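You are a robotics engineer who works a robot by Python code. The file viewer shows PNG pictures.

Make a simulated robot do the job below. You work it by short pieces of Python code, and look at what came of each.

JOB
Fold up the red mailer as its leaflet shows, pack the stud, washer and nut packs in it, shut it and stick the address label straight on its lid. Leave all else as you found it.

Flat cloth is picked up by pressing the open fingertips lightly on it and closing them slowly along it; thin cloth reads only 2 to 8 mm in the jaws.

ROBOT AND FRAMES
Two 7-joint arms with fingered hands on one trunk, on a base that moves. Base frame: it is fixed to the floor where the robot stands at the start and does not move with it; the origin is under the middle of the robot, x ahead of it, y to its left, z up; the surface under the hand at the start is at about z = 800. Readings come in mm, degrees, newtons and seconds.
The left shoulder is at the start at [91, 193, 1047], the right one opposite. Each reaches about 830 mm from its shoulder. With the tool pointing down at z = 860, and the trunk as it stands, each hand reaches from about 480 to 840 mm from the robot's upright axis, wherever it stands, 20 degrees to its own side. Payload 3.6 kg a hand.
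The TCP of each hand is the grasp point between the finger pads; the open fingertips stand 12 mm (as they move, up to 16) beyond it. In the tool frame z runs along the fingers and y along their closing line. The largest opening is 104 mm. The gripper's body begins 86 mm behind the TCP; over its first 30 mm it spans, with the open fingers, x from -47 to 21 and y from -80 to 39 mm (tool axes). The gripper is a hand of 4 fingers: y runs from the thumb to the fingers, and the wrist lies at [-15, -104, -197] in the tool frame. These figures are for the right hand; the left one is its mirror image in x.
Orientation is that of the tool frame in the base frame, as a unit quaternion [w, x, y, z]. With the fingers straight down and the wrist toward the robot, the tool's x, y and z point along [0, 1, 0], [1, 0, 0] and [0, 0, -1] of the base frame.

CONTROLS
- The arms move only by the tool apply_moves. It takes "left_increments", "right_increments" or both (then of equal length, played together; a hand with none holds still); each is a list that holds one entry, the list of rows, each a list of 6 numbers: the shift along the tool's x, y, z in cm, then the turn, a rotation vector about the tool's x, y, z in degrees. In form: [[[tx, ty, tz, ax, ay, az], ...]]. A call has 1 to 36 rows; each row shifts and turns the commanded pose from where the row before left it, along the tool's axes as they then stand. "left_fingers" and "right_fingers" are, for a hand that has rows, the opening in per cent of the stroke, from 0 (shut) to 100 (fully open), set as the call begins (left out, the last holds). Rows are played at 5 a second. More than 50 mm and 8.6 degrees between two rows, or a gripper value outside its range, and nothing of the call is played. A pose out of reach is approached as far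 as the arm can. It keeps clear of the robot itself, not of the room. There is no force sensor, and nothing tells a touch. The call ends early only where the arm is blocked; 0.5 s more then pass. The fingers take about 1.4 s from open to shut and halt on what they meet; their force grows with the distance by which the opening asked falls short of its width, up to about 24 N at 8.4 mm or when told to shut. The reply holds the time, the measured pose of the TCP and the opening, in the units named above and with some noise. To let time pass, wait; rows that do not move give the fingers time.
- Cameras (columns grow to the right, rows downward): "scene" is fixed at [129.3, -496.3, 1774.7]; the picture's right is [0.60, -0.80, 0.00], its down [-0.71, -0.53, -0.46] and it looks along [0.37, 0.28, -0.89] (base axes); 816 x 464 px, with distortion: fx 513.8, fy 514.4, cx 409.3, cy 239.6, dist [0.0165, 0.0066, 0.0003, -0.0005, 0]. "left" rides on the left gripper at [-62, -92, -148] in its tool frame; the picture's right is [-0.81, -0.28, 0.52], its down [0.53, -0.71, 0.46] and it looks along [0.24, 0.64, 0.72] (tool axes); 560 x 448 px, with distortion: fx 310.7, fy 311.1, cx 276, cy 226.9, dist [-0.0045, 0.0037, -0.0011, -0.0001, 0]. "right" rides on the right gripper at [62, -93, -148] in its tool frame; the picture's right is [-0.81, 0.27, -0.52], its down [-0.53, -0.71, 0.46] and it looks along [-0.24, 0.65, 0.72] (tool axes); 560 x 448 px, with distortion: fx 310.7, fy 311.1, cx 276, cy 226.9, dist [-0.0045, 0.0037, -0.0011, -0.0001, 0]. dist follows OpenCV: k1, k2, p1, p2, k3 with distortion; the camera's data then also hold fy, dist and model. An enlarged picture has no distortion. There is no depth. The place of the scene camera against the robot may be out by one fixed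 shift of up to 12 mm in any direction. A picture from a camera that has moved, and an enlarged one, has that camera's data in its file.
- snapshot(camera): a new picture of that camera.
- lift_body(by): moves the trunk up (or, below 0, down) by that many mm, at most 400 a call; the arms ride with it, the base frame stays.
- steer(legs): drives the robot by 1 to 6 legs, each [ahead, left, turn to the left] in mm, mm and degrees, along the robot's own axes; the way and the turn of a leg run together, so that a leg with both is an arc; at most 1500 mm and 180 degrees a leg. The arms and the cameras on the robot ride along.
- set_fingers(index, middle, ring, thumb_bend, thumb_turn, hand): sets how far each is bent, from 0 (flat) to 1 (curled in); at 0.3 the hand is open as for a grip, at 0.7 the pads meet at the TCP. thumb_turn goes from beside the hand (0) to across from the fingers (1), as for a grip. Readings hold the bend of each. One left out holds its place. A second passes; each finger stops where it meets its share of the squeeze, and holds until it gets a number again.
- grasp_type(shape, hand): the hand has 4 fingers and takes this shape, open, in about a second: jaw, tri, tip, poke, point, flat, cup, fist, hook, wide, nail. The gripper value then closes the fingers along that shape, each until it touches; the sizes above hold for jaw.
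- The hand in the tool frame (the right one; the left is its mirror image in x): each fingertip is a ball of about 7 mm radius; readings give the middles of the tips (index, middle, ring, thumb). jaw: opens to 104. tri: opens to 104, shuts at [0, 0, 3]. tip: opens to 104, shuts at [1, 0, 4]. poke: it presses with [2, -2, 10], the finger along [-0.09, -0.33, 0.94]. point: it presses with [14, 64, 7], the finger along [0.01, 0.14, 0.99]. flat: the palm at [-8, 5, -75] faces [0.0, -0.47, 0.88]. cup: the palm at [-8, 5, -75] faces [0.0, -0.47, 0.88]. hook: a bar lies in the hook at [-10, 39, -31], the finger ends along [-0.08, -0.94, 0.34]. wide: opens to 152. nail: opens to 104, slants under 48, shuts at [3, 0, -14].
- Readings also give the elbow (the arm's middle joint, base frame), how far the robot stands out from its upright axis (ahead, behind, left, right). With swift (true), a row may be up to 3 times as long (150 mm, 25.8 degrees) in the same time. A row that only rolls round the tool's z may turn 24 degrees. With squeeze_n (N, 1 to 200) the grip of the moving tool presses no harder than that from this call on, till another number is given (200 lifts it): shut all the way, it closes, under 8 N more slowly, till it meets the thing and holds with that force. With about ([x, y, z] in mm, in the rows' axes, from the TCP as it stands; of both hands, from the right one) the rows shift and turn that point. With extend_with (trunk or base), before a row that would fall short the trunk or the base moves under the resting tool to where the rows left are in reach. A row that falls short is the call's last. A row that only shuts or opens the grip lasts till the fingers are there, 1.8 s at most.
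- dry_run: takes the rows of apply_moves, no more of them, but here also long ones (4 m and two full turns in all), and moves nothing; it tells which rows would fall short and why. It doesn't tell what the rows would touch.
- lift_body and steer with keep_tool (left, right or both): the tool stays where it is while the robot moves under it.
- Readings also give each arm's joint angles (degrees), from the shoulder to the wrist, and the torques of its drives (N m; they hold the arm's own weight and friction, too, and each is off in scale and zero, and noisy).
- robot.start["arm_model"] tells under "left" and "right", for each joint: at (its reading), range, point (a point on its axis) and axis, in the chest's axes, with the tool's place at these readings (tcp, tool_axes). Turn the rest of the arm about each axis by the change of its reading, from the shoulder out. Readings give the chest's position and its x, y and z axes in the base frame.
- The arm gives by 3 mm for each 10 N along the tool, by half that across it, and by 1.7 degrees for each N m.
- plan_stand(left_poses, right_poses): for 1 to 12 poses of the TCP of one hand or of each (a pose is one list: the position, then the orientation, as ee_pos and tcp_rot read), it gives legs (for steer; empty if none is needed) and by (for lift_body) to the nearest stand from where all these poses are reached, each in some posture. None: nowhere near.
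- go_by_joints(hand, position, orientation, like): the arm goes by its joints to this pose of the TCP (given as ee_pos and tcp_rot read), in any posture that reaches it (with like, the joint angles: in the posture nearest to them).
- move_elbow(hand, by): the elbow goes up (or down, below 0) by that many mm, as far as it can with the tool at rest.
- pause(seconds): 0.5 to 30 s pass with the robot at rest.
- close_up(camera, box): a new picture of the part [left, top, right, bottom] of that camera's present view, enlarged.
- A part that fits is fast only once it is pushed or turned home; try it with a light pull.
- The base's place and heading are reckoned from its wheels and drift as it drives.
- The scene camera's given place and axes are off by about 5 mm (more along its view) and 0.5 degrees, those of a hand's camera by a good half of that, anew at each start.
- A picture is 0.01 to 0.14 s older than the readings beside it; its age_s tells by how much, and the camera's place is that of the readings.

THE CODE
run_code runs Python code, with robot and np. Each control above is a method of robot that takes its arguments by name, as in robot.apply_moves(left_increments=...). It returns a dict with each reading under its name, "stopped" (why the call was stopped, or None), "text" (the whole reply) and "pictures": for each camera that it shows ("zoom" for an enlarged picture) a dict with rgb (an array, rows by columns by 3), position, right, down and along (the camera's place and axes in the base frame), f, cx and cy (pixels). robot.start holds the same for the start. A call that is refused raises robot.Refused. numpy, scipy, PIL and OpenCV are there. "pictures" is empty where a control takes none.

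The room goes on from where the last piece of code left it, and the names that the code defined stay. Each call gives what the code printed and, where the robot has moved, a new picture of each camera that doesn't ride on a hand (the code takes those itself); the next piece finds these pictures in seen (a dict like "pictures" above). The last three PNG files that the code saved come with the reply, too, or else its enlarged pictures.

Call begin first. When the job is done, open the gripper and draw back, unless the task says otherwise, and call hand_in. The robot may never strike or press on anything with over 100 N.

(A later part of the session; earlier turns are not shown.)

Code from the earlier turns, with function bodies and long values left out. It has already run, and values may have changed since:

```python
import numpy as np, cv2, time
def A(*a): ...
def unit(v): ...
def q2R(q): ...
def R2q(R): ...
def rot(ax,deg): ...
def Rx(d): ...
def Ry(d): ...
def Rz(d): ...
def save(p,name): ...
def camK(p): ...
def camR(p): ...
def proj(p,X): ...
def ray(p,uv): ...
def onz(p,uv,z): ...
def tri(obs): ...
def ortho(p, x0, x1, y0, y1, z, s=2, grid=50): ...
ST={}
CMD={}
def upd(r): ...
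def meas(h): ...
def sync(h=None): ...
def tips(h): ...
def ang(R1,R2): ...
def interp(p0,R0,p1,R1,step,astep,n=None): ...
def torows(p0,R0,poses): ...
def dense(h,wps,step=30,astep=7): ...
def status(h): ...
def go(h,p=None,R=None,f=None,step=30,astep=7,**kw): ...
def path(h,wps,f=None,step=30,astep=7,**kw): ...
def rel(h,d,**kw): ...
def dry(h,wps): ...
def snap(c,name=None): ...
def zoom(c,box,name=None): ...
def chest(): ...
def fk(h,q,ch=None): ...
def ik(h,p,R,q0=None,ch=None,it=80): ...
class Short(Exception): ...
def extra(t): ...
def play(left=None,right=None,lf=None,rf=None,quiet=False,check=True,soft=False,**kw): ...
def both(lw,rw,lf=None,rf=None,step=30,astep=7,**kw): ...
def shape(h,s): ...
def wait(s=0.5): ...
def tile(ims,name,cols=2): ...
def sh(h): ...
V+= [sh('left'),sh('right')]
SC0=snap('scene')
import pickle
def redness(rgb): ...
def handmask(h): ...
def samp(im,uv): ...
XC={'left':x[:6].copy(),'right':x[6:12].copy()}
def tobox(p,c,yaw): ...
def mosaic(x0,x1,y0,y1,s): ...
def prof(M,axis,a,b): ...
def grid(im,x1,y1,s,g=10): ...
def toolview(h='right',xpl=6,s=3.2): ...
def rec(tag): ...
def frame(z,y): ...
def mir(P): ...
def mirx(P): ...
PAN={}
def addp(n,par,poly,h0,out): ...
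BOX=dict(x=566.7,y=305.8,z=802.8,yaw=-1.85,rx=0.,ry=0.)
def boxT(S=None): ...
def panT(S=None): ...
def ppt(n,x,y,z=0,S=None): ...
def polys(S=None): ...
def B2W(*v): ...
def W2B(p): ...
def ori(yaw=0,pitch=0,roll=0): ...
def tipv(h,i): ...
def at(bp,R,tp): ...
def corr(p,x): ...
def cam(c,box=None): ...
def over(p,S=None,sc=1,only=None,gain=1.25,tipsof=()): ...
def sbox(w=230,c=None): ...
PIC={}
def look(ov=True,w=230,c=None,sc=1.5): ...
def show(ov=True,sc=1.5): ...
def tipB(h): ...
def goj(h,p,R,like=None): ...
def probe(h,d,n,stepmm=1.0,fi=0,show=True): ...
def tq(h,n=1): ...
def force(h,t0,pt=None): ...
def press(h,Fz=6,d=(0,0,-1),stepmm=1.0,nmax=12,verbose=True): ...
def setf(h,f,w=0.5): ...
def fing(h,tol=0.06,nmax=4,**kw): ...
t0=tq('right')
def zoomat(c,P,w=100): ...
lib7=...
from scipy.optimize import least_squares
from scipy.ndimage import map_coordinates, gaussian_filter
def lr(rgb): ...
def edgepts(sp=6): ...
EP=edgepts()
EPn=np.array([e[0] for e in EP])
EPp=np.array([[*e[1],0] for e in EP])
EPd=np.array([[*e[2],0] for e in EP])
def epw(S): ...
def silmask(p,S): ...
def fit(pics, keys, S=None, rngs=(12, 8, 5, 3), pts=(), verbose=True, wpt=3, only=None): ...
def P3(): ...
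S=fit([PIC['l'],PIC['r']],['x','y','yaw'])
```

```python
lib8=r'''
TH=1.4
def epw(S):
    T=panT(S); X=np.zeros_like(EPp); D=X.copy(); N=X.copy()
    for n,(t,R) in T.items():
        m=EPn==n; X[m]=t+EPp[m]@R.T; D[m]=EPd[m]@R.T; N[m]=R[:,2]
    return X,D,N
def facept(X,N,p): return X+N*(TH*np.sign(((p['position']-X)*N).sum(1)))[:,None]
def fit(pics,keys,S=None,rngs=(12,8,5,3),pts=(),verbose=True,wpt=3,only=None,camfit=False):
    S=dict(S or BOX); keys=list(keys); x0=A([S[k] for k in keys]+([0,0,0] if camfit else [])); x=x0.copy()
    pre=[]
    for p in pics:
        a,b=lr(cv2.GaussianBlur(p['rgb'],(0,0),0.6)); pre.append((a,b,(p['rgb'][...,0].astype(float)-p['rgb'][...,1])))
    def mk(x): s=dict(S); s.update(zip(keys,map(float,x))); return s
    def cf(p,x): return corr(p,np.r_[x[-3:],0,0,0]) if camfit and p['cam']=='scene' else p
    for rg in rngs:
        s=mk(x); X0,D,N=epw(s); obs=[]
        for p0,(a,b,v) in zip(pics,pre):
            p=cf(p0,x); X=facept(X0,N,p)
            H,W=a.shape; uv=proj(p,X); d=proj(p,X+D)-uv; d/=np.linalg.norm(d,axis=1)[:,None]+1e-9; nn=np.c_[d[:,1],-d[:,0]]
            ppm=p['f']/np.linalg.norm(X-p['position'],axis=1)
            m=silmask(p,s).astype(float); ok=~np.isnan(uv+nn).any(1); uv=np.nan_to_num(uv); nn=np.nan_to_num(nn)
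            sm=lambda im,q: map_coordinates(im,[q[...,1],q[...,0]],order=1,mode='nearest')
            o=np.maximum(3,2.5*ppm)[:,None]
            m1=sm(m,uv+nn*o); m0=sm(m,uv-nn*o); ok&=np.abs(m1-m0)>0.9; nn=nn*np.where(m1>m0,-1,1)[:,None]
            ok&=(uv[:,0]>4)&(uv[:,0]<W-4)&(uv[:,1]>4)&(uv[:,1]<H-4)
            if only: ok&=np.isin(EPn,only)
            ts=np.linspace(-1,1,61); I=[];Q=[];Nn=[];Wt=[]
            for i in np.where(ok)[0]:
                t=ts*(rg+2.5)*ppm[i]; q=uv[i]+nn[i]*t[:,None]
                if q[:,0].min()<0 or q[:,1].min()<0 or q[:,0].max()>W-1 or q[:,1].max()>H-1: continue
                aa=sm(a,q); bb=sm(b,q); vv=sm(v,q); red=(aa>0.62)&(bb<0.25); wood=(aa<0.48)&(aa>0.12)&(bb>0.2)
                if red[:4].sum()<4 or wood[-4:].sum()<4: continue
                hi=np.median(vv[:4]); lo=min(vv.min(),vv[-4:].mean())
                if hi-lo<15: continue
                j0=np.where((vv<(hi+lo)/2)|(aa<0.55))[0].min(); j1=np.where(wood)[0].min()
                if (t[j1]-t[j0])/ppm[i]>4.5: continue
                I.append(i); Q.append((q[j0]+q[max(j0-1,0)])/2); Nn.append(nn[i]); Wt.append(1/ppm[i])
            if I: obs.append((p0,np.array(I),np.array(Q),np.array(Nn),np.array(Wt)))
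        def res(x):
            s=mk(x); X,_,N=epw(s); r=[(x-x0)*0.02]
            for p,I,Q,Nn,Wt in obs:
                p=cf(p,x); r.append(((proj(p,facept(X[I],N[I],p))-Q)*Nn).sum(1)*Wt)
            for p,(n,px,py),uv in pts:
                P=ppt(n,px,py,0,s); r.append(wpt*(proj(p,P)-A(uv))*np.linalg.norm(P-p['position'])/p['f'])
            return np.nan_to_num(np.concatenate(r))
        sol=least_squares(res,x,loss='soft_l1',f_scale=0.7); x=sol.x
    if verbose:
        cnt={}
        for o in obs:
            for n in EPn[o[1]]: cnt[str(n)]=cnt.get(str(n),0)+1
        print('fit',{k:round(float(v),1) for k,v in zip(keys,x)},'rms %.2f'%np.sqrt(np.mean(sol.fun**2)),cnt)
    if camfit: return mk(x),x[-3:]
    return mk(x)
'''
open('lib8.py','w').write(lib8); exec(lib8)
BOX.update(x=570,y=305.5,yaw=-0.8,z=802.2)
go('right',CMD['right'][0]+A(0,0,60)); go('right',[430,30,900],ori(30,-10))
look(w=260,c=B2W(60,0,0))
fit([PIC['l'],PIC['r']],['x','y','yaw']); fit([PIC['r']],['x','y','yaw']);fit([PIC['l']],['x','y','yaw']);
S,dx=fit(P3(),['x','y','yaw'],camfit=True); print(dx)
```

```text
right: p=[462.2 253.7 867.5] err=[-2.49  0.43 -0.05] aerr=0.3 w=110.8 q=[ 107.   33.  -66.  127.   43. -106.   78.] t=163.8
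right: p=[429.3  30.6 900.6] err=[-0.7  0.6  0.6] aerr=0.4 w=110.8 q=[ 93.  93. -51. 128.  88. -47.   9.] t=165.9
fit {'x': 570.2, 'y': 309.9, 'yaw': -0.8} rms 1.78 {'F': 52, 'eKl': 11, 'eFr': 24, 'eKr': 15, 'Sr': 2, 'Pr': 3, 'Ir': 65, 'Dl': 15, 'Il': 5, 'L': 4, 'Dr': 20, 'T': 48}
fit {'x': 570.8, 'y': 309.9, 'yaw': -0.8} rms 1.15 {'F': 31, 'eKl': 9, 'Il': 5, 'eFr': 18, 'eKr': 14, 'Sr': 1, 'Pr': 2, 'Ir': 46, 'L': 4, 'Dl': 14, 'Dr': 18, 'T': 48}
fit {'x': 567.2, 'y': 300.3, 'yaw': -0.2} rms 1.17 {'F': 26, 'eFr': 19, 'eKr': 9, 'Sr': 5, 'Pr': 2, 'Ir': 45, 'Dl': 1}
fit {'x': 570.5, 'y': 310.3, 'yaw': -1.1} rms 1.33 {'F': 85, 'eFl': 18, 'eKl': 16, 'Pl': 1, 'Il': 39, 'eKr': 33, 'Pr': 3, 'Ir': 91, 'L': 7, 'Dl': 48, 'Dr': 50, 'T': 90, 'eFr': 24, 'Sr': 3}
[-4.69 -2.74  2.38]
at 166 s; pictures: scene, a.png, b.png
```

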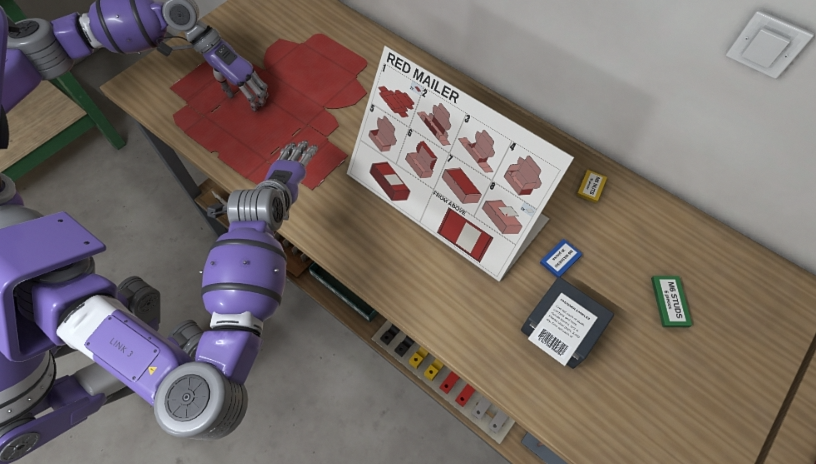

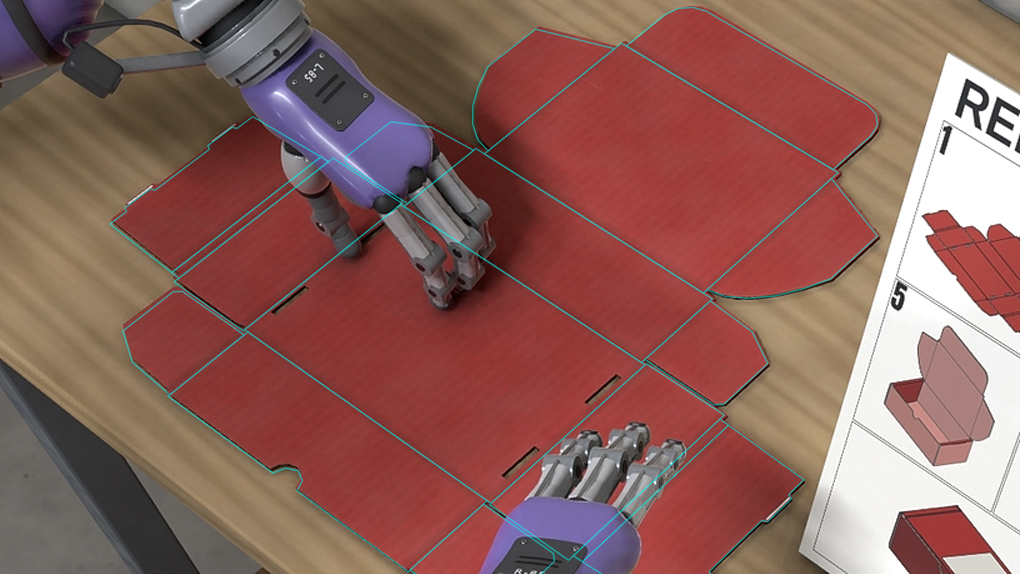

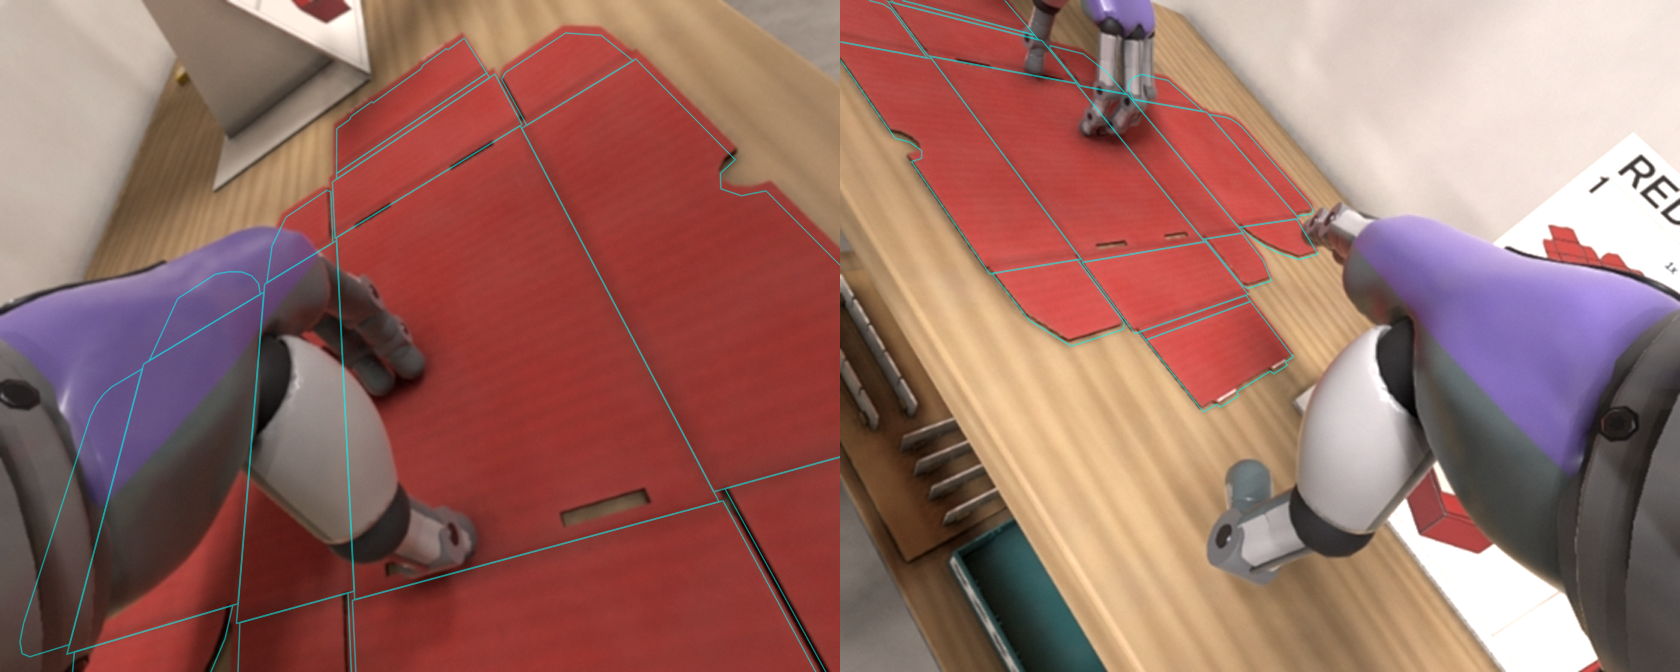

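```python
lib9=r'''
def findedges(p,s,rg,only=None):
    a,b=lr(cv2.GaussianBlur(p['rgb'],(0,0),0.6)); v=p['rgb'][...,0].astype(float)-p['rgb'][...,1]
    X0,D,N=epw(s); X=facept(X0,N,p)
    H,W=a.shape; uv=proj(p,X); d=proj(p,X+D)-uv; d/=np.linalg.norm(d,axis=1)[:,None]+1e-9; nn=np.c_[d[:,1],-d[:,0]]
    ppm=p['f']/np.linalg.norm(X-p['position'],axis=1)
    m=silmask(p,s).astype(float); ok=~np.isnan(uv+nn).any(1); uv=np.nan_to_num(uv); nn=np.nan_to_num(nn)
    sm=lambda im,q: map_coordinates(im,[q[...,1],q[...,0]],order=1,mode='nearest')
    o=np.maximum(3,2.5*ppm)[:,None]
    m1=sm(m,uv+nn*o); m0=sm(m,uv-nn*o); ok&=np.abs(m1-m0)>0.9; nn=nn*np.where(m1>m0,-1,1)[:,None]
    ok&=(uv[:,0]>4)&(uv[:,0]<W-4)&(uv[:,1]>4)&(uv[:,1]<H-4)
    ts=np.linspace(-1,1,61); I=[];Q=[];Nn=[];Wt=[]
    for i in np.where(ok)[0]:
        t=ts*(rg+2.5)*ppm[i]; q=uv[i]+nn[i]*t[:,None]
        if q[:,0].min()<0 or q[:,1].min()<0 or q[:,0].max()>W-1 or q[:,1].max()>H-1: continue
        aa=sm(a,q); bb=sm(b,q); vv=sm(v,q); red=(aa>0.62)&(bb<0.25); wood=(aa<0.48)&(aa>0.12)&(bb>0.2)
        if red[:4].sum()<4 or wood[-4:].sum()<4: continue
        hi=np.median(vv[:4]); lo=min(vv.min(),vv[-4:].mean())
        if hi-lo<15: continue
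        j0=np.where((vv<(hi+lo)/2)|(aa<0.55))[0].min(); j1=np.where(wood)[0].min()
        if (t[j1]-t[j0])/ppm[i]>4.5: continue
        I.append(i); Q.append((q[j0]+q[max(j0-1,0)])/2); Nn.append(nn[i]); Wt.append(1/ppm[i])
    return np.array(I,int),np.array(Q).reshape(-1,2),np.array(Nn).reshape(-1,2),np.array(Wt)
'''
open('lib9.py','w').write(lib9); exec(lib9)
raw=[(v,v['hand'],0) for v in V]+[(snap('left'),'left',1),(snap('right'),'right',1),(zoom('scene',sbox(260,B2W(60,0,0))),'scene',1),(SC0,'scene',0)]
HK=['F','K','Sl','Sr','Il','Ir','L','T','Dl','Dr','eFl','eFr','eKl','eKr']
def unpack(x):
    xc={'left':x[:6],'right':x[6:12],'scene':x[12:18]}
    Ss=[]
    for k in range(2):
        s=dict(BOX); s.update(x=x[18+3*k],y=x[19+3*k],yaw=x[20+3*k],z=x[24]); s.update(zip(HK,x[28:])); Ss.append(s)
    return xc,Ss
x0=np.r_[np.zeros(18),566.7,305.8,-1.85,570,305.5,-0.8,802.4,0,0,0,np.zeros(len(HK))]
x=x0.copy(); x[:6]=XC['left']; x[6:12]=XC['right']
sig=np.r_[[2.5]*3,[.3]*3,[2.5]*3,[.3]*3,[6]*3,[.5]*3,[50]*6,1.0,1,1,1,[2]*len(HK)]
EPp0=EPp.copy()
for rg in (6,4,3):
    xc,Ss=unpack(x); obs=[findedges(corr(p,xc[c]),Ss[k],rg) for p,c,k in raw]
    def res(x,split=False):
        global EPp
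        xc,Ss=unpack(x); EPp=EPp0*A(1+x[25]/100,1+x[26]/100,1); E=[epw(s) for s in Ss]; EPp=EPp0; r=[]
        for (p,c,k),(I,Q,Nn,Wt) in zip(raw,obs):
            q=corr(p,xc[c]); X,_,N=E[k]; r.append(((proj(q,facept(X[I],N[I],q))-Q)*Nn).sum(1)-x[27])
        if split: return r
        return np.concatenate(r+[(x-x0)/sig*3])
    sol=least_squares(res,x,loss='soft_l1',f_scale=1.0); x=sol.x
    print(rg,'cams',x[:18],'poses',x[18:28],'hinges',dict(zip(HK,x[28:].round(1))))
print([(len(r),round(float(np.sqrt(np.mean(r**2))),2)) for r in res(x,True)])
```

```text
6 cams [-0.52 -1.26 -0.33 -0.05 -0.04  0.51 -0.17 -1.35 -3.45  0.27 -0.07  0.06 -5.79 -3.31  5.28  0.07 -0.11  0.27] poses [565.51 306.18  -1.87 568.02 306.56  -0.87 802.71  -0.28  -0.7    0.09] hinges {'F': np.float64(-0.6), 'K': np.float64(-0.4), 'Sl': np.float64(-0.1), 'Sr': np.float64(-0.1), 'Il': np.float64(-0.8), 'Ir': np.float64(0.2), 'L': np.float64(0.1), 'T': np.float64(0.4), 'Dl': np.float64(-0.1), 'Dr': np.float64(0.1), 'eFl': np.float64(0.1), 'eFr': np.float64(0.9), 'eKl': np.float64(0.0), 'eKr': np.float64(-0.2)}
4 cams [-0.49 -1.28 -0.23 -0.06 -0.03  0.51 -0.11 -1.58 -3.47  0.3  -0.07  0.06 -5.23 -3.57  5.24  0.07 -0.09  0.29] poses [565.59 306.16  -1.87 568.13 306.62  -0.87 802.78  -0.26  -0.67   0.1 ] hinges {'F': np.float64(-0.6), 'K': np.float64(-0.5), 'Sl': np.float64(-0.1), 'Sr': np.float64(-0.1), 'Il': np.float64(-0.9), 'Ir': np.float64(-0.1), 'L': np.float64(0.1), 'T': np.float64(0.5), 'Dl': np.float64(-0.1), 'Dr': np.float64(0.0), 'eFl': np.float64(-0.1), 'eFr': np.float64(1.0), 'eKl': np.float64(-0.0), 'eKr': np.float64(-0.4)}
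3 cams [-0.55 -1.25 -0.3  -0.07 -0.04  0.5  -0.06 -1.58 -3.52  0.3  -0.06  0.05 -4.64 -3.54  4.85  0.08 -0.07  0.28] poses [565.59 306.14  -1.88 568.13 306.47  -0.87 802.71  -0.24  -0.59   0.12] hinges {'F': np.float64(-0.5), 'K': np.float64(-0.4), 'Sl': np.float64(-0.1), 'Sr': np.float64(-0.1), 'Il': np.float64(-0.9), 'Ir': np.float64(0.1), 'L': np.float64(0.1), 'T': np.float64(0.4), 'Dl': np.float64(-0.1), 'Dr': np.float64(0.0), 'eFl': np.float64(-0.1), 'eFr': np.float64(0.9), 'eKl': np.float64(0.0), 'eKr': np.float64(-0.3)}
[(193, 0.53), (195, 0.45), (203, 0.61), (212, 0.68), (140, 0.92), (130, 0.3), (173, 0.47), (176, 0.95), (118, 0.63), (117, 0.69), (233, 0.52), (182, 0.54), (109, 0.95), (193, 0.53), (246, 0.73), (226, 0.31)]
at 166 s; pictures: 321_zoom.png
```

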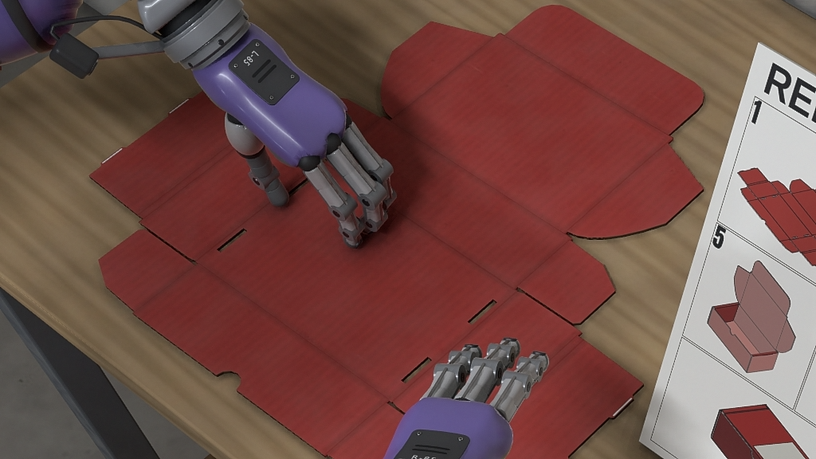

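```python
xc,Ss=unpack(x); XC.update({k:v.copy() for k,v in xc.items()})
for n,p in PAN.items():
    p['poly']=p['poly']*A(0.9976,0.9945)
    if p['h0'] is not None: p['h0']=p['h0']*A(0.9976,0.9945,1)
EP=edgepts(); EPn=np.array([e[0] for e in EP]); EPp=np.array([[*e[1],0] for e in EP]); EPd=np.array([[*e[2],0] for e in EP])
HX,HY=66.4,107.7
BOX.update(x=568.1,y=306.5,yaw=-0.87,z=802.6)
pickle.dump(XC,open('XC.pkl','wb'))
go('right',[380,-20,900],ori(30,-10))
rel('left',[-75,15,0],step=8)
BOX.update(x=493,y=321.5)
look(w=260,c=B2W(60,0,0)); BOX.update(fit(P3(),['x','y','yaw'])); show()
```

```text
right: p=[379.5 -18.9 900.7] err=[-0.5  1.1  0.7] aerr=0.3 w=110.8 q=[ 96. 110. -59. 130. 106. -39. -10.] t=166.8
left: p=[516.1 380.7 814.3] err=[0.47 0.64 3.5 ] aerr=0.3 w=61.3 q=[117.  40. -82.  90. 105. -61. -39.] t=169.1
fit {'x': 497.1, 'y': 318.1, 'yaw': 2.2} rms 1.87 {'eFl': 3, 'Il': 16, 'eFr': 6, 'eKr': 8, 'Sr': 4, 'Ir': 31, 'Dl': 8, 'Dr': 9, 'T': 12}
at 169 s; pictures: scene, a.png, b.png
```

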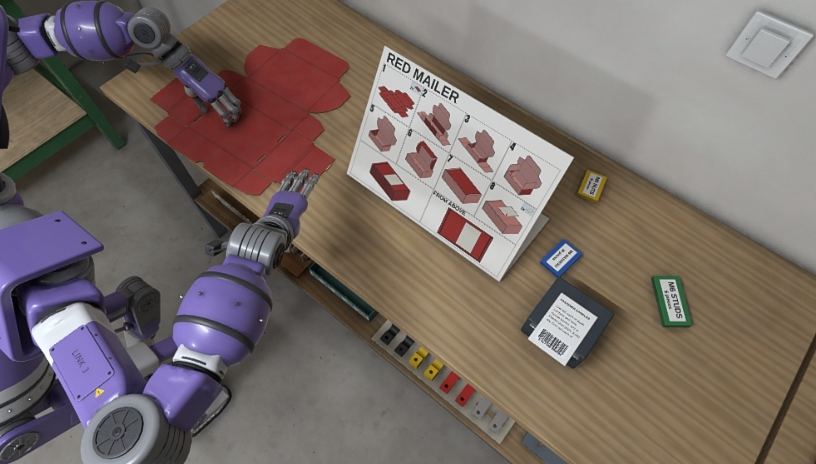

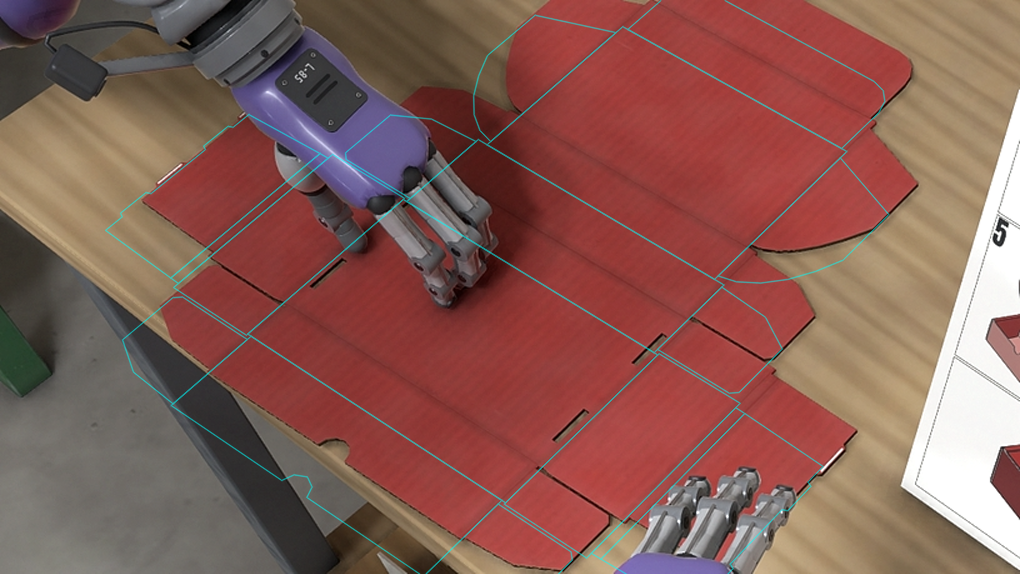

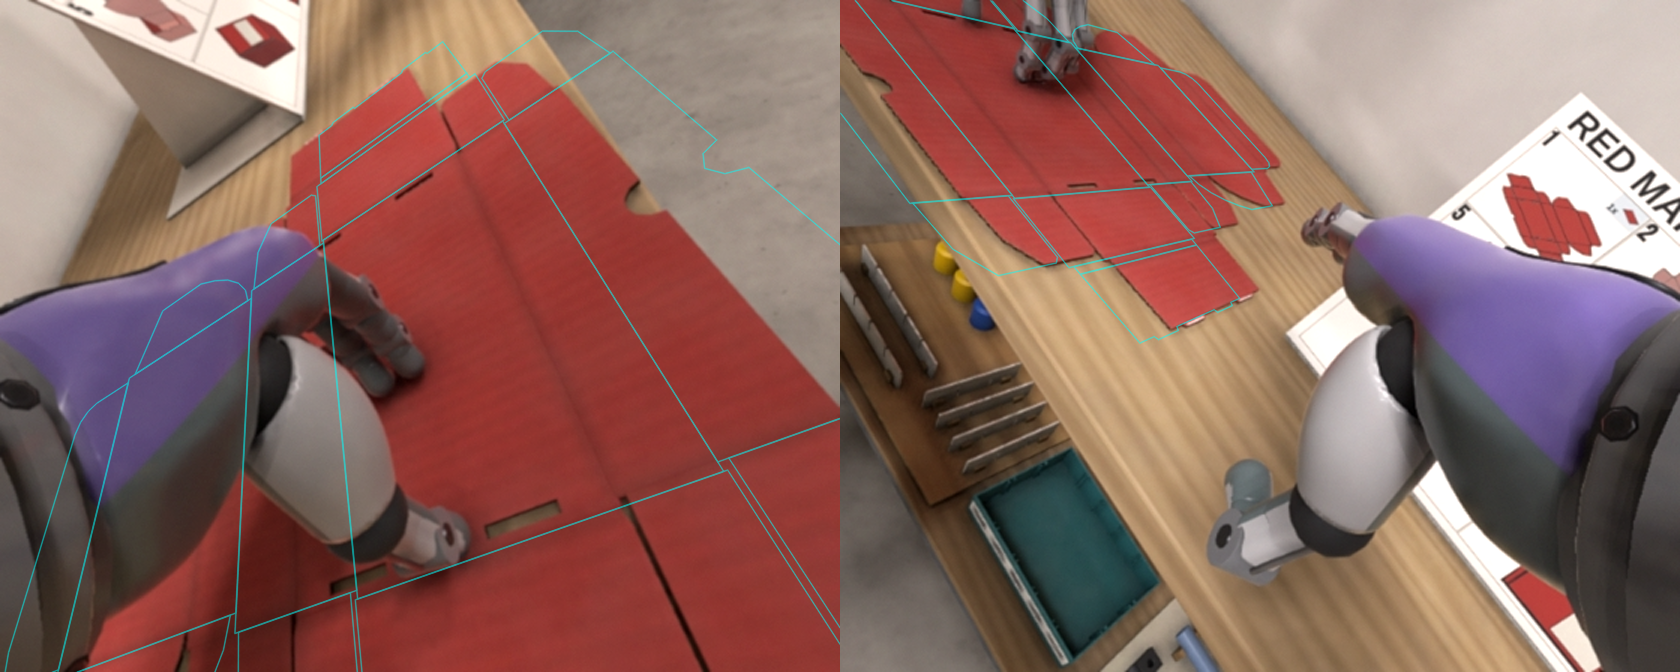

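```python
BOX.update(x=528,y=315,yaw=1.5); BOX.update(fit(P3(),['x','y','yaw'],rngs=(15,12,8,5,3)))
print(force('left',A(18,1.5,6.8,2.2,0,0,0)),tipB('left'))
rel('left',[0,0,50])
go('right',[470,60,920],ori(20,-10))
r=upd(robot.steer(legs=[[-70,15,0]])); sync(); print(extra(r['text']),ST['robot x, y, heading'])
setf('left',100); print(ST['left_fingertips'])
look(w=260,c=B2W(60,0,0)); fit([PIC['s']],['x','y','yaw']); fit([PIC['l'],PIC['r']],['x','y','yaw']);
```

```text
fit {'x': 527.4, 'y': 318.9, 'yaw': 2.3} rms 1.15 {'F': 58, 'K': 1, 'eFl': 11, 'eKl': 14, 'Sl': 1, 'Pl': 1, 'Il': 25, 'eFr': 49, 'eKr': 33, 'Sr': 8, 'Pr': 6, 'Ir': 99, 'L': 7, 'Dl': 45, 'Dr': 56, 'T': 72}
[ 3.69 -0.15  8.08] [[ -9.72  23.97   8.25]
 [  5.72  26.38   7.27]
 [ 23.35  26.02  11.41]
 [-10.25 100.53   8.55]]
left: p=[514.9 380.5 860.3] err=[-0.73  0.44 -0.5 ] aerr=0.2 w=62.4 q=[121.  40. -81.  90. 108. -65. -36.] t=169.9
right: p=[469.4  61.5 920.4] err=[-0.6  1.5  0.4] aerr=0.3 w=110.8 q=[ 95.  78. -46. 126.  75. -62.  26.] t=171.5
[] [-112.1, 324.1, 0.3]
[[-5.9, 59.7, 1.8], [11.3, 58.6, 4.5], [27.7, 58.4, -0.5], [0.0, -58.4, 1.5]]
fit {'x': 527.0, 'y': 318.9, 'yaw': 2.4} rms 0.58 {'F': 14, 'K': 1, 'eFl': 11, 'eKl': 18, 'Sl': 3, 'Pl': 2, 'Il': 15, 'eFr': 1, 'eKr': 18, 'Sr': 2, 'Pr': 2, 'Ir': 26, 'L': 4, 'Dl': 31, 'Dr': 31, 'T': 40}
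fit {'x': 527.0, 'y': 319.5, 'yaw': 2.3} rms 0.92 {'F': 56, 'eFl': 11, 'eFr': 36, 'Pr': 3, 'Ir': 68, 'Dl': 31, 'eKl': 12, 'Il': 1, 'eKr': 14, 'Sr': 2, 'L': 4, 'Dr': 27, 'T': 49}
at 180 s; pictures: scene, a.png, b.png
```

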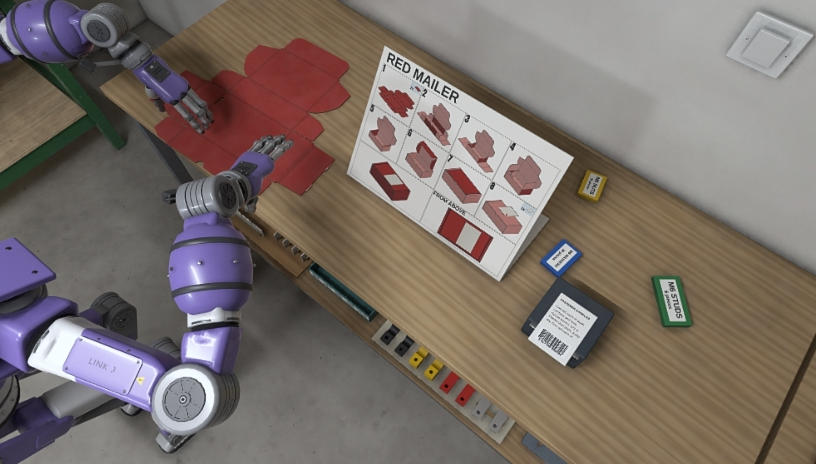

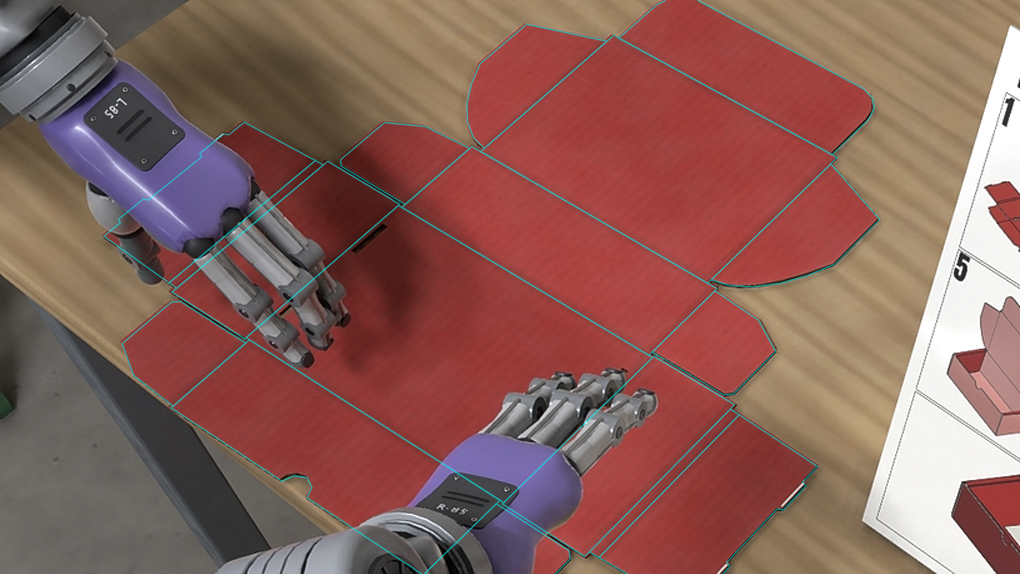

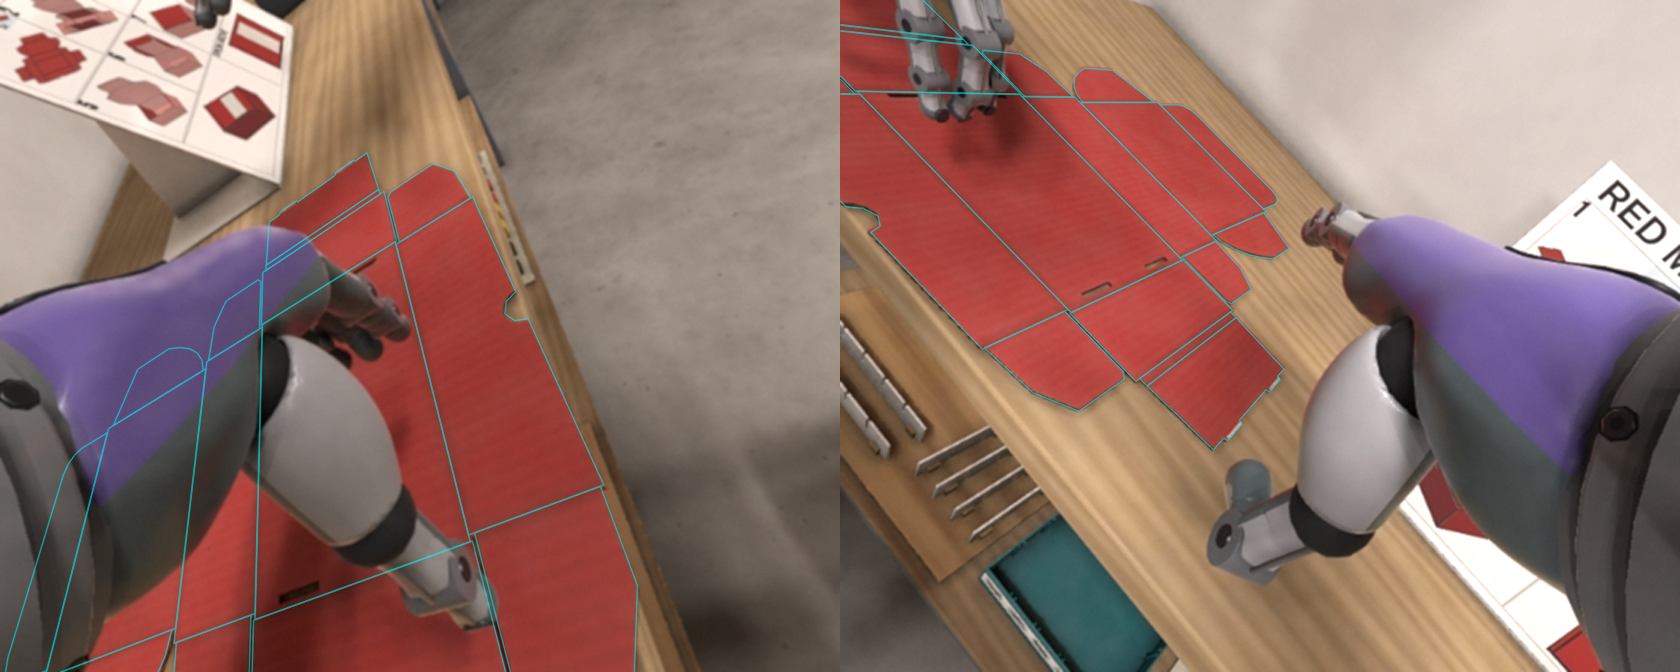

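```python
BOX.update(fit(P3(),['x','y','yaw']))
shape('left','tip'); wait(1.5); print(ST['left_fingertips'])
RL=ori(-60,0)
go('left',*at([25,15,50],RL,[0,0,3])); go('left',*at([25,15,11],RL,[0,0,3]))
press('left',6)
p0,R0=CMD['left']; c0=A(BOX['x'],BOX['y'],0)
tgt=dict(x=492,y=322,yaw=-1.7)
dR=Rz(tgt['yaw']-BOX['yaw']); go('left',A(tgt['x'],tgt['y'],0)+dR@(p0-c0),dR@R0,step=6,astep=1)
BOX.update(tgt)
look(w=260,c=B2W(60,0,0)); BOX.update(fit(P3(),['x','y','yaw'])); show()
```

```text
fit {'x': 527.0, 'y': 319.2, 'yaw': 2.3} rms 0.85 {'F': 70, 'eFl': 22, 'eKl': 30, 'Sl': 3, 'Pl': 2, 'Il': 16, 'eFr': 37, 'eKr': 33, 'Sr': 4, 'Pr': 5, 'Ir': 94, 'L': 8, 'Dl': 63, 'Dr': 58, 'T': 89}
[[-0.4, 58.4, 1.8], [9.5, -4.1, -47.1], [25.2, -7.6, -55.4], [0.0, -58.4, 1.5]]
left: p=[550.4 336.9 857.1] err=[-0.96  1.71  1.5 ] aerr=0.4 w=97.7 q=[124.  22. -85.  66.  97. -58. -16.] t=186.4
left: p=[550.1 335.3 816.6] err=[-1.26  0.11  0.  ] aerr=0.3 w=97.7 q=[120.  22. -86.  66.  94. -55. -17.] t=187.5
0 F [-0.4  0.9  0.9] err [-0.86  0.51  0.1 ] tipz [11.  60.2 68.6 11.8]
1 F [-0.2  0.7  0.3] err [-0.76  0.91  1.2 ] tipz [11.1 60.3 68.7 11.9]
2 F [ 0.4 -0.2 -0.3] err [-0.86  0.81  2.2 ] tipz [11.1 60.3 68.7 11.9]
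3 F [-0.3  1.   0.8] err [0.14 1.11 1.6 ] tipz [ 9.5 58.7 67.1 10.3]
4 F [-0.4  1.1  0.8] err [-0.26  0.61  1.  ] tipz [ 7.9 57.1 65.5  8.7]
5 F [-0.2  0.6  1. ] err [-0.16  0.61  0.9 ] tipz [ 6.8 56.  64.4  7.6]
6 F [0.2 0.5 2.4] err [-0.76 -0.49  1.1 ] tipz [ 6.  55.2 63.6  6.8]
7 F [ 1.  -0.3  2.9] err [-0.06  0.21  2.6 ] tipz [ 6.4 55.7 64.   7.1]
8 F [ 1.5 -1.6  7.2] err [ 1.24 -1.09  4.6 ] tipz [ 6.  56.7 65.   7.2]
left: p=[518.3 336.5 812.8] err=[0.87 0.25 5.2 ] aerr=1.1 w=97.3 q=[120.  27. -87.  77.  94. -52. -15.] t=197.9
fit {'x': 489.6, 'y': 318.2, 'yaw': 2.2} rms 1.71 {'eFl': 1, 'eKr': 6, 'Ir': 39, 'Dl': 3, 'Dr': 5, 'T': 8, 'eFr': 3, 'Sr': 1}
at 199 s; pictures: scene, a.png, b.png
```

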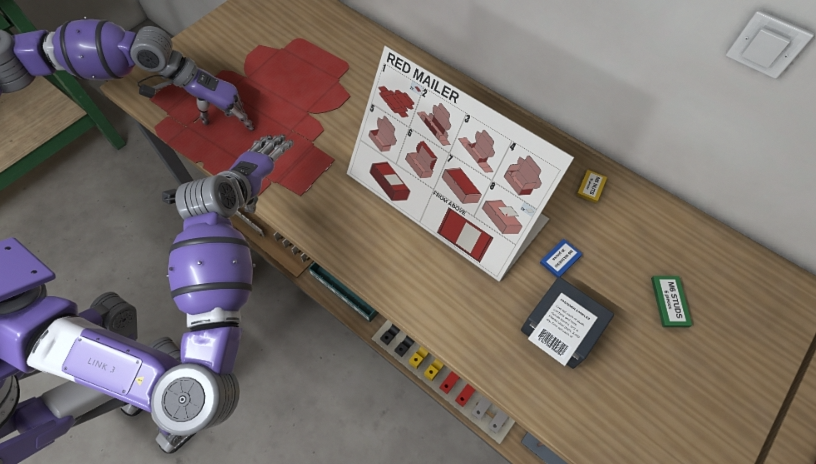

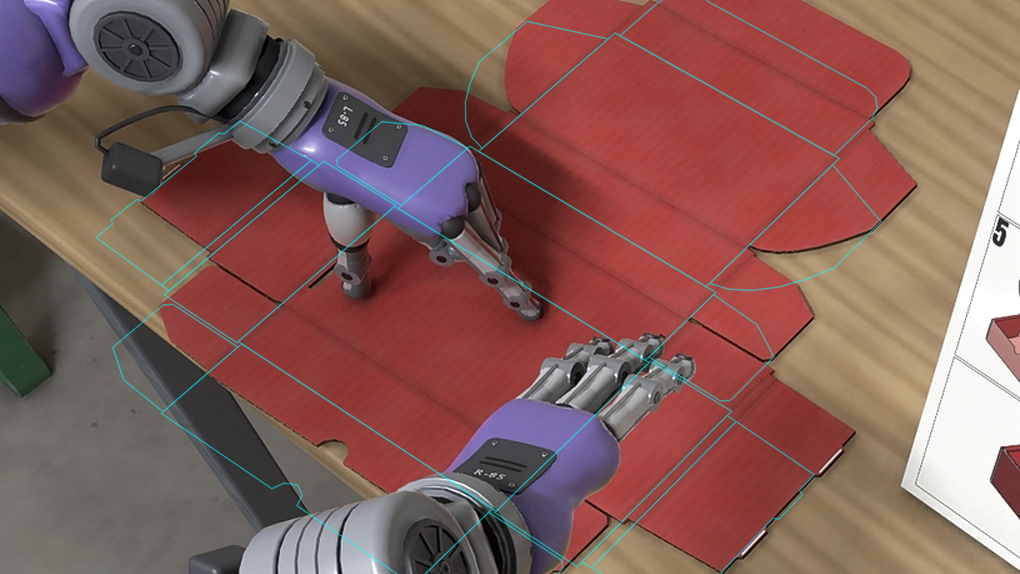

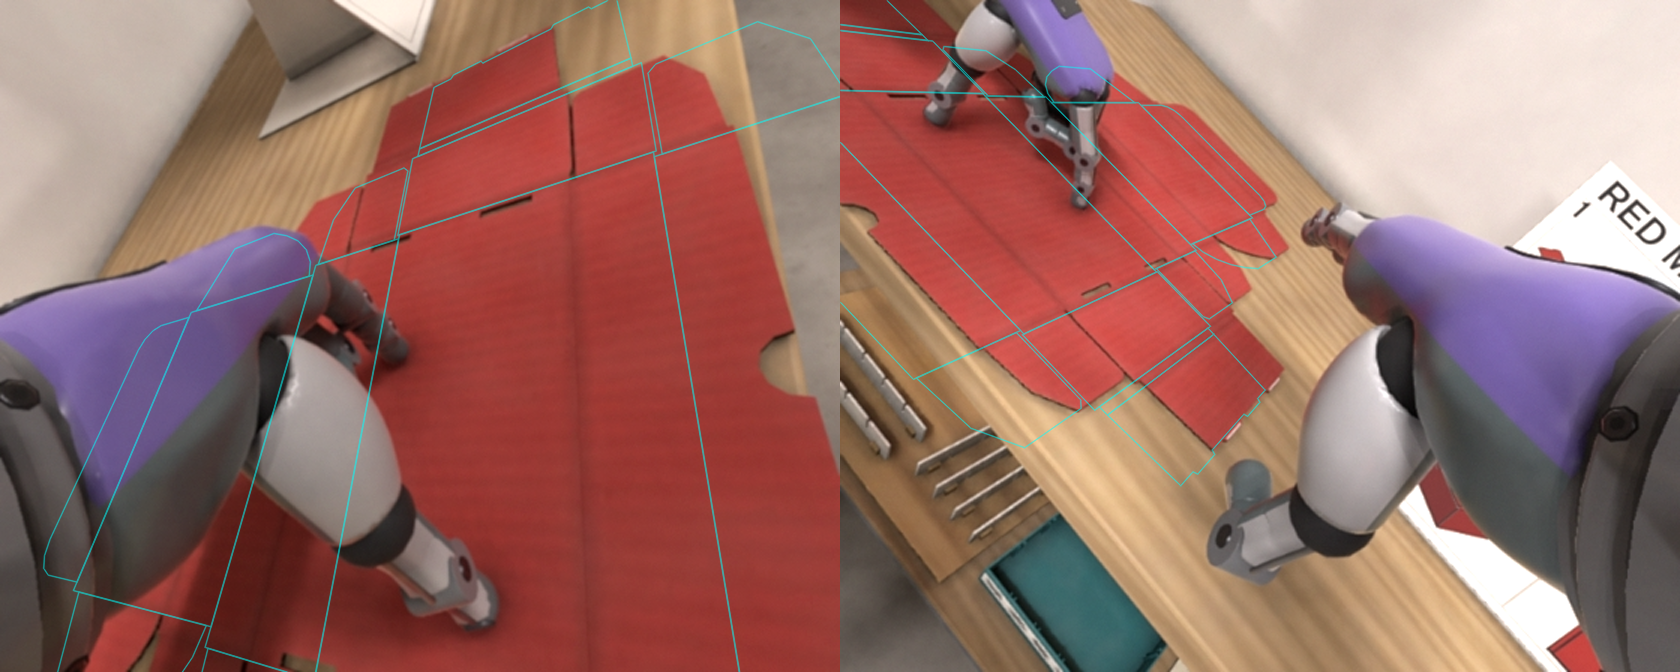

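```python
BOX.update(x=527,y=319.2,yaw=2.3); BOX.update(fit(P3(),['x','y','yaw']))
rel('left',[0,0,60])
def poke(h,b=0.42):
    shape(h,'poke'); wait(1.5); fing(h,index=b,tol=0.04); print(h,ST[h+'_fingertips'],ST[h+'_bend'])
poke('left'); poke('right')
RL=ori(-15,0); RR=ori(15,0); tl=tipv('left',0); tr=tipv('right',0)
both([at([75,205,60],RL,tl),at([75,205,12],RL,tl)],[at([75,-205,60],RR,tr),at([75,-205,12],RR,tr)])
press('left',1.5); press('right',1.5)
print(tipB('left')[0],tipB('right')[0])
```

```text
fit {'x': 525.9, 'y': 319.3, 'yaw': 2.3} rms 0.85 {'F': 46, 'eFl': 10, 'eKl': 17, 'Sl': 1, 'Pl': 1, 'Il': 14, 'eFr': 41, 'eKr': 45, 'Sr': 8, 'Pr': 7, 'Ir': 117, 'L': 5, 'Dl': 30, 'Dr': 59, 'T': 72}
left: p=[516.  335.4 868.9] err=[-1.43 -0.85  1.3 ] aerr=0.5 w=93.7 q=[125.  27. -85.  77.  97. -58. -14.] t=202.3
left [[-6.4, 42.3, 4.3], [8.9, -4.6, -47.1], [24.7, -7.0, -55.6], [-6.3, -3.1, -40.9]] [0.42, 0.93, 0.95, 1.0, 1.0]
right [[6.1, 47.0, 4.9], [-9.2, -4.3, -47.2], [-25.7, -7.4, -55.4], [5.7, -3.4, -41.7]] [0.39, 0.93, 0.95, 1.0, 1.0]
left: p=[552.4 543.5 818.8] err=[-0.36  0.79 -0.1 ] aerr=0.3 w=49.9 q=[124.  49. -93.  86.  71. -53.  31.] t=218.8
right: p=[566.4  97.9 820.8] err=[0.35 0.21 1.3 ] aerr=0.2 w=50.1 q=[101.  43. -55.  80.  61. -67.  13.] t=218.8
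0 F [-0.6  0.6  1.4] err [-1.26  1.29  1.3 ] tipz [12.1 63.7 72.2 57.5]
1 F [-0.4  0.7  0.7] err [-1.36  1.19  2.1 ] tipz [11.9 63.5 72.  57.3]
2 F [-1.2  0.7  1.1] err [-0.66  0.89  1.7 ] tipz [10.5 62.1 70.6 55.9]
3 F [-1.1  0.7  1.3] err [-1.26  1.09  1.5 ] tipz [ 9.3 60.9 69.4 54.7]
4 F [-1.4  0.7  1.4] err [-0.06  0.29  0.3 ] tipz [ 7.1 58.7 67.2 52.5]
5 F [-1.3  0.8  1.3] err [-1.16  0.99  0.  ] tipz [ 5.8 57.4 65.9 51.2]
6 F [-1.1  0.6  1.1] err [-0.96  0.99  0.7 ] tipz [ 5.5 57.1 65.6 50.9]
7 F [-1.3  0.8  1.4] err [-1.56  1.09  0.9 ] tipz [ 4.7 56.3 64.8 50.1]
8 F [-0.5  0.3  2.1] err [-1.46  0.99  1.5 ] tipz [ 4.5 55.9 64.3 49.7]
0 F [0.2 0.3 0.1] err [ 0.75 -0.49  0.2 ] tipz [12.4 63.3 71.5 57.8]
1 F [0.2 0.2 0. ] err [0.95 0.71 0.3 ] tipz [11.5 62.4 70.6 56.9]
2 F [0.2 0.2 0.1] err [-0.35 -0.99  1.4 ] tipz [11.6 62.5 70.7 57. ]
3 F [0.  0.1 0.3] err [-0.55  0.31 -0.5 ] tipz [ 8.7 59.6 67.8 54.1]
4 F [0.2 0.1 0. ] err [-0.85  0.71  0.7 ] tipz [ 8.9 59.8 68.  54.3]
5 F [-0.3 -0.4  0.5] err [-0.45 -0.09 -0.2 ] tipz [ 7.  57.9 66.1 52.4]
6 F [ 0.7  0.6 -0.4] err [-0.35  0.11 -0.4 ] tipz [ 5.8 56.7 64.9 51.2]
7 F [0.4 0.1 0.4] err [ 0.35 -0.59 -0.3 ] tipz [ 4.9 55.8 64.  50.3]
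8 F [0.1 0.4 1.6] err [0.15 0.41 0.4 ] tipz [ 4.6 55.5 63.7 50. ]
[ 75.73 204.01   5.45] [  72.93 -205.43    4.64]
at 229 s; pictures: scene
```

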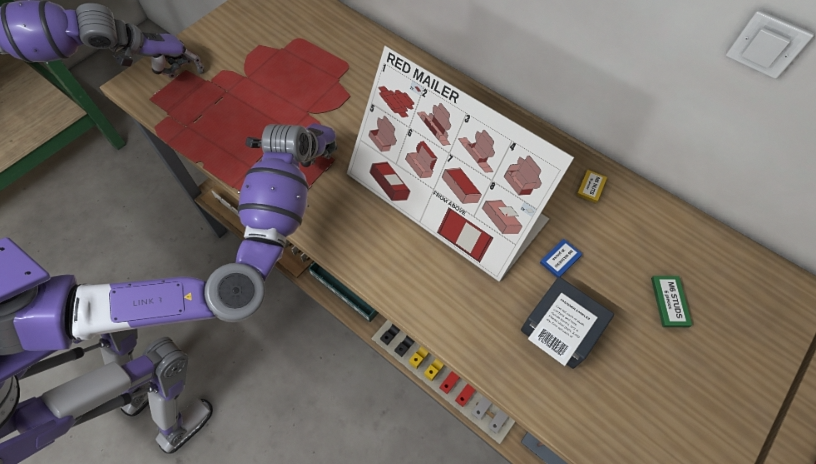

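```python
zl=CMD['left'][0][2]+0.8; zr=CMD['right'][0][2]+0.3
BOX.update(x=492,y=320,yaw=-1.7)
pl=at([68,205,5],RL,tipv('left',0))[0]; pr=at([68,-205,5],RR,tipv('right',0))[0]; pl[2]=zl; pr[2]=zr
both([(pl,None)],[(pr,None)],step=4)
both([(pl+A(6,0,5),None),(pl+A(0,0,90),None)],[(pr+A(6,0,5),None),(pr+A(-60,-20,90),None)])
look(w=260,c=B2W(60,0,0)); BOX.update(fit(P3(),['x','y','yaw'])); show()
```

```text
left: p=[521.2 541.6 811.9] err=[-1.11  1.27  1.2 ] aerr=0.2 w=50.7 q=[125.  53. -95.  95.  67. -53.  38.] t=232.6
right: p=[512.3  94.5 809.2] err=[-0.79  0.42 -1.6 ] aerr=0.2 w=49.6 q=[ 96.  52. -55.  96.  61. -67.  21.] t=232.6
left: p=[522.  540.7 901.1] err=[-0.31  0.37  0.4 ] aerr=0.3 w=49.7 q=[132.  53. -90.  95.  75. -63.  34.] t=234.1
right: p=[452.3  74.1 899.7] err=[-0.79  0.02 -1.1 ] aerr=0.2 w=50.3 q=[100.  62. -49. 110.  69. -77.  24.] t=234.1
fit {'x': 488.7, 'y': 327.2, 'yaw': -2.3} rms 1.04 {'F': 2, 'eFl': 9, 'eKl': 35, 'Sl': 8, 'Pl': 4, 'Il': 75, 'eKr': 33, 'Ir': 58, 'L': 9, 'Dl': 61, 'Dr': 67, 'T': 134, 'K': 1, 'eFr': 7, 'Sr': 3, 'Pr': 2}
at 234 s; pictures: scene, a.png, b.png
```

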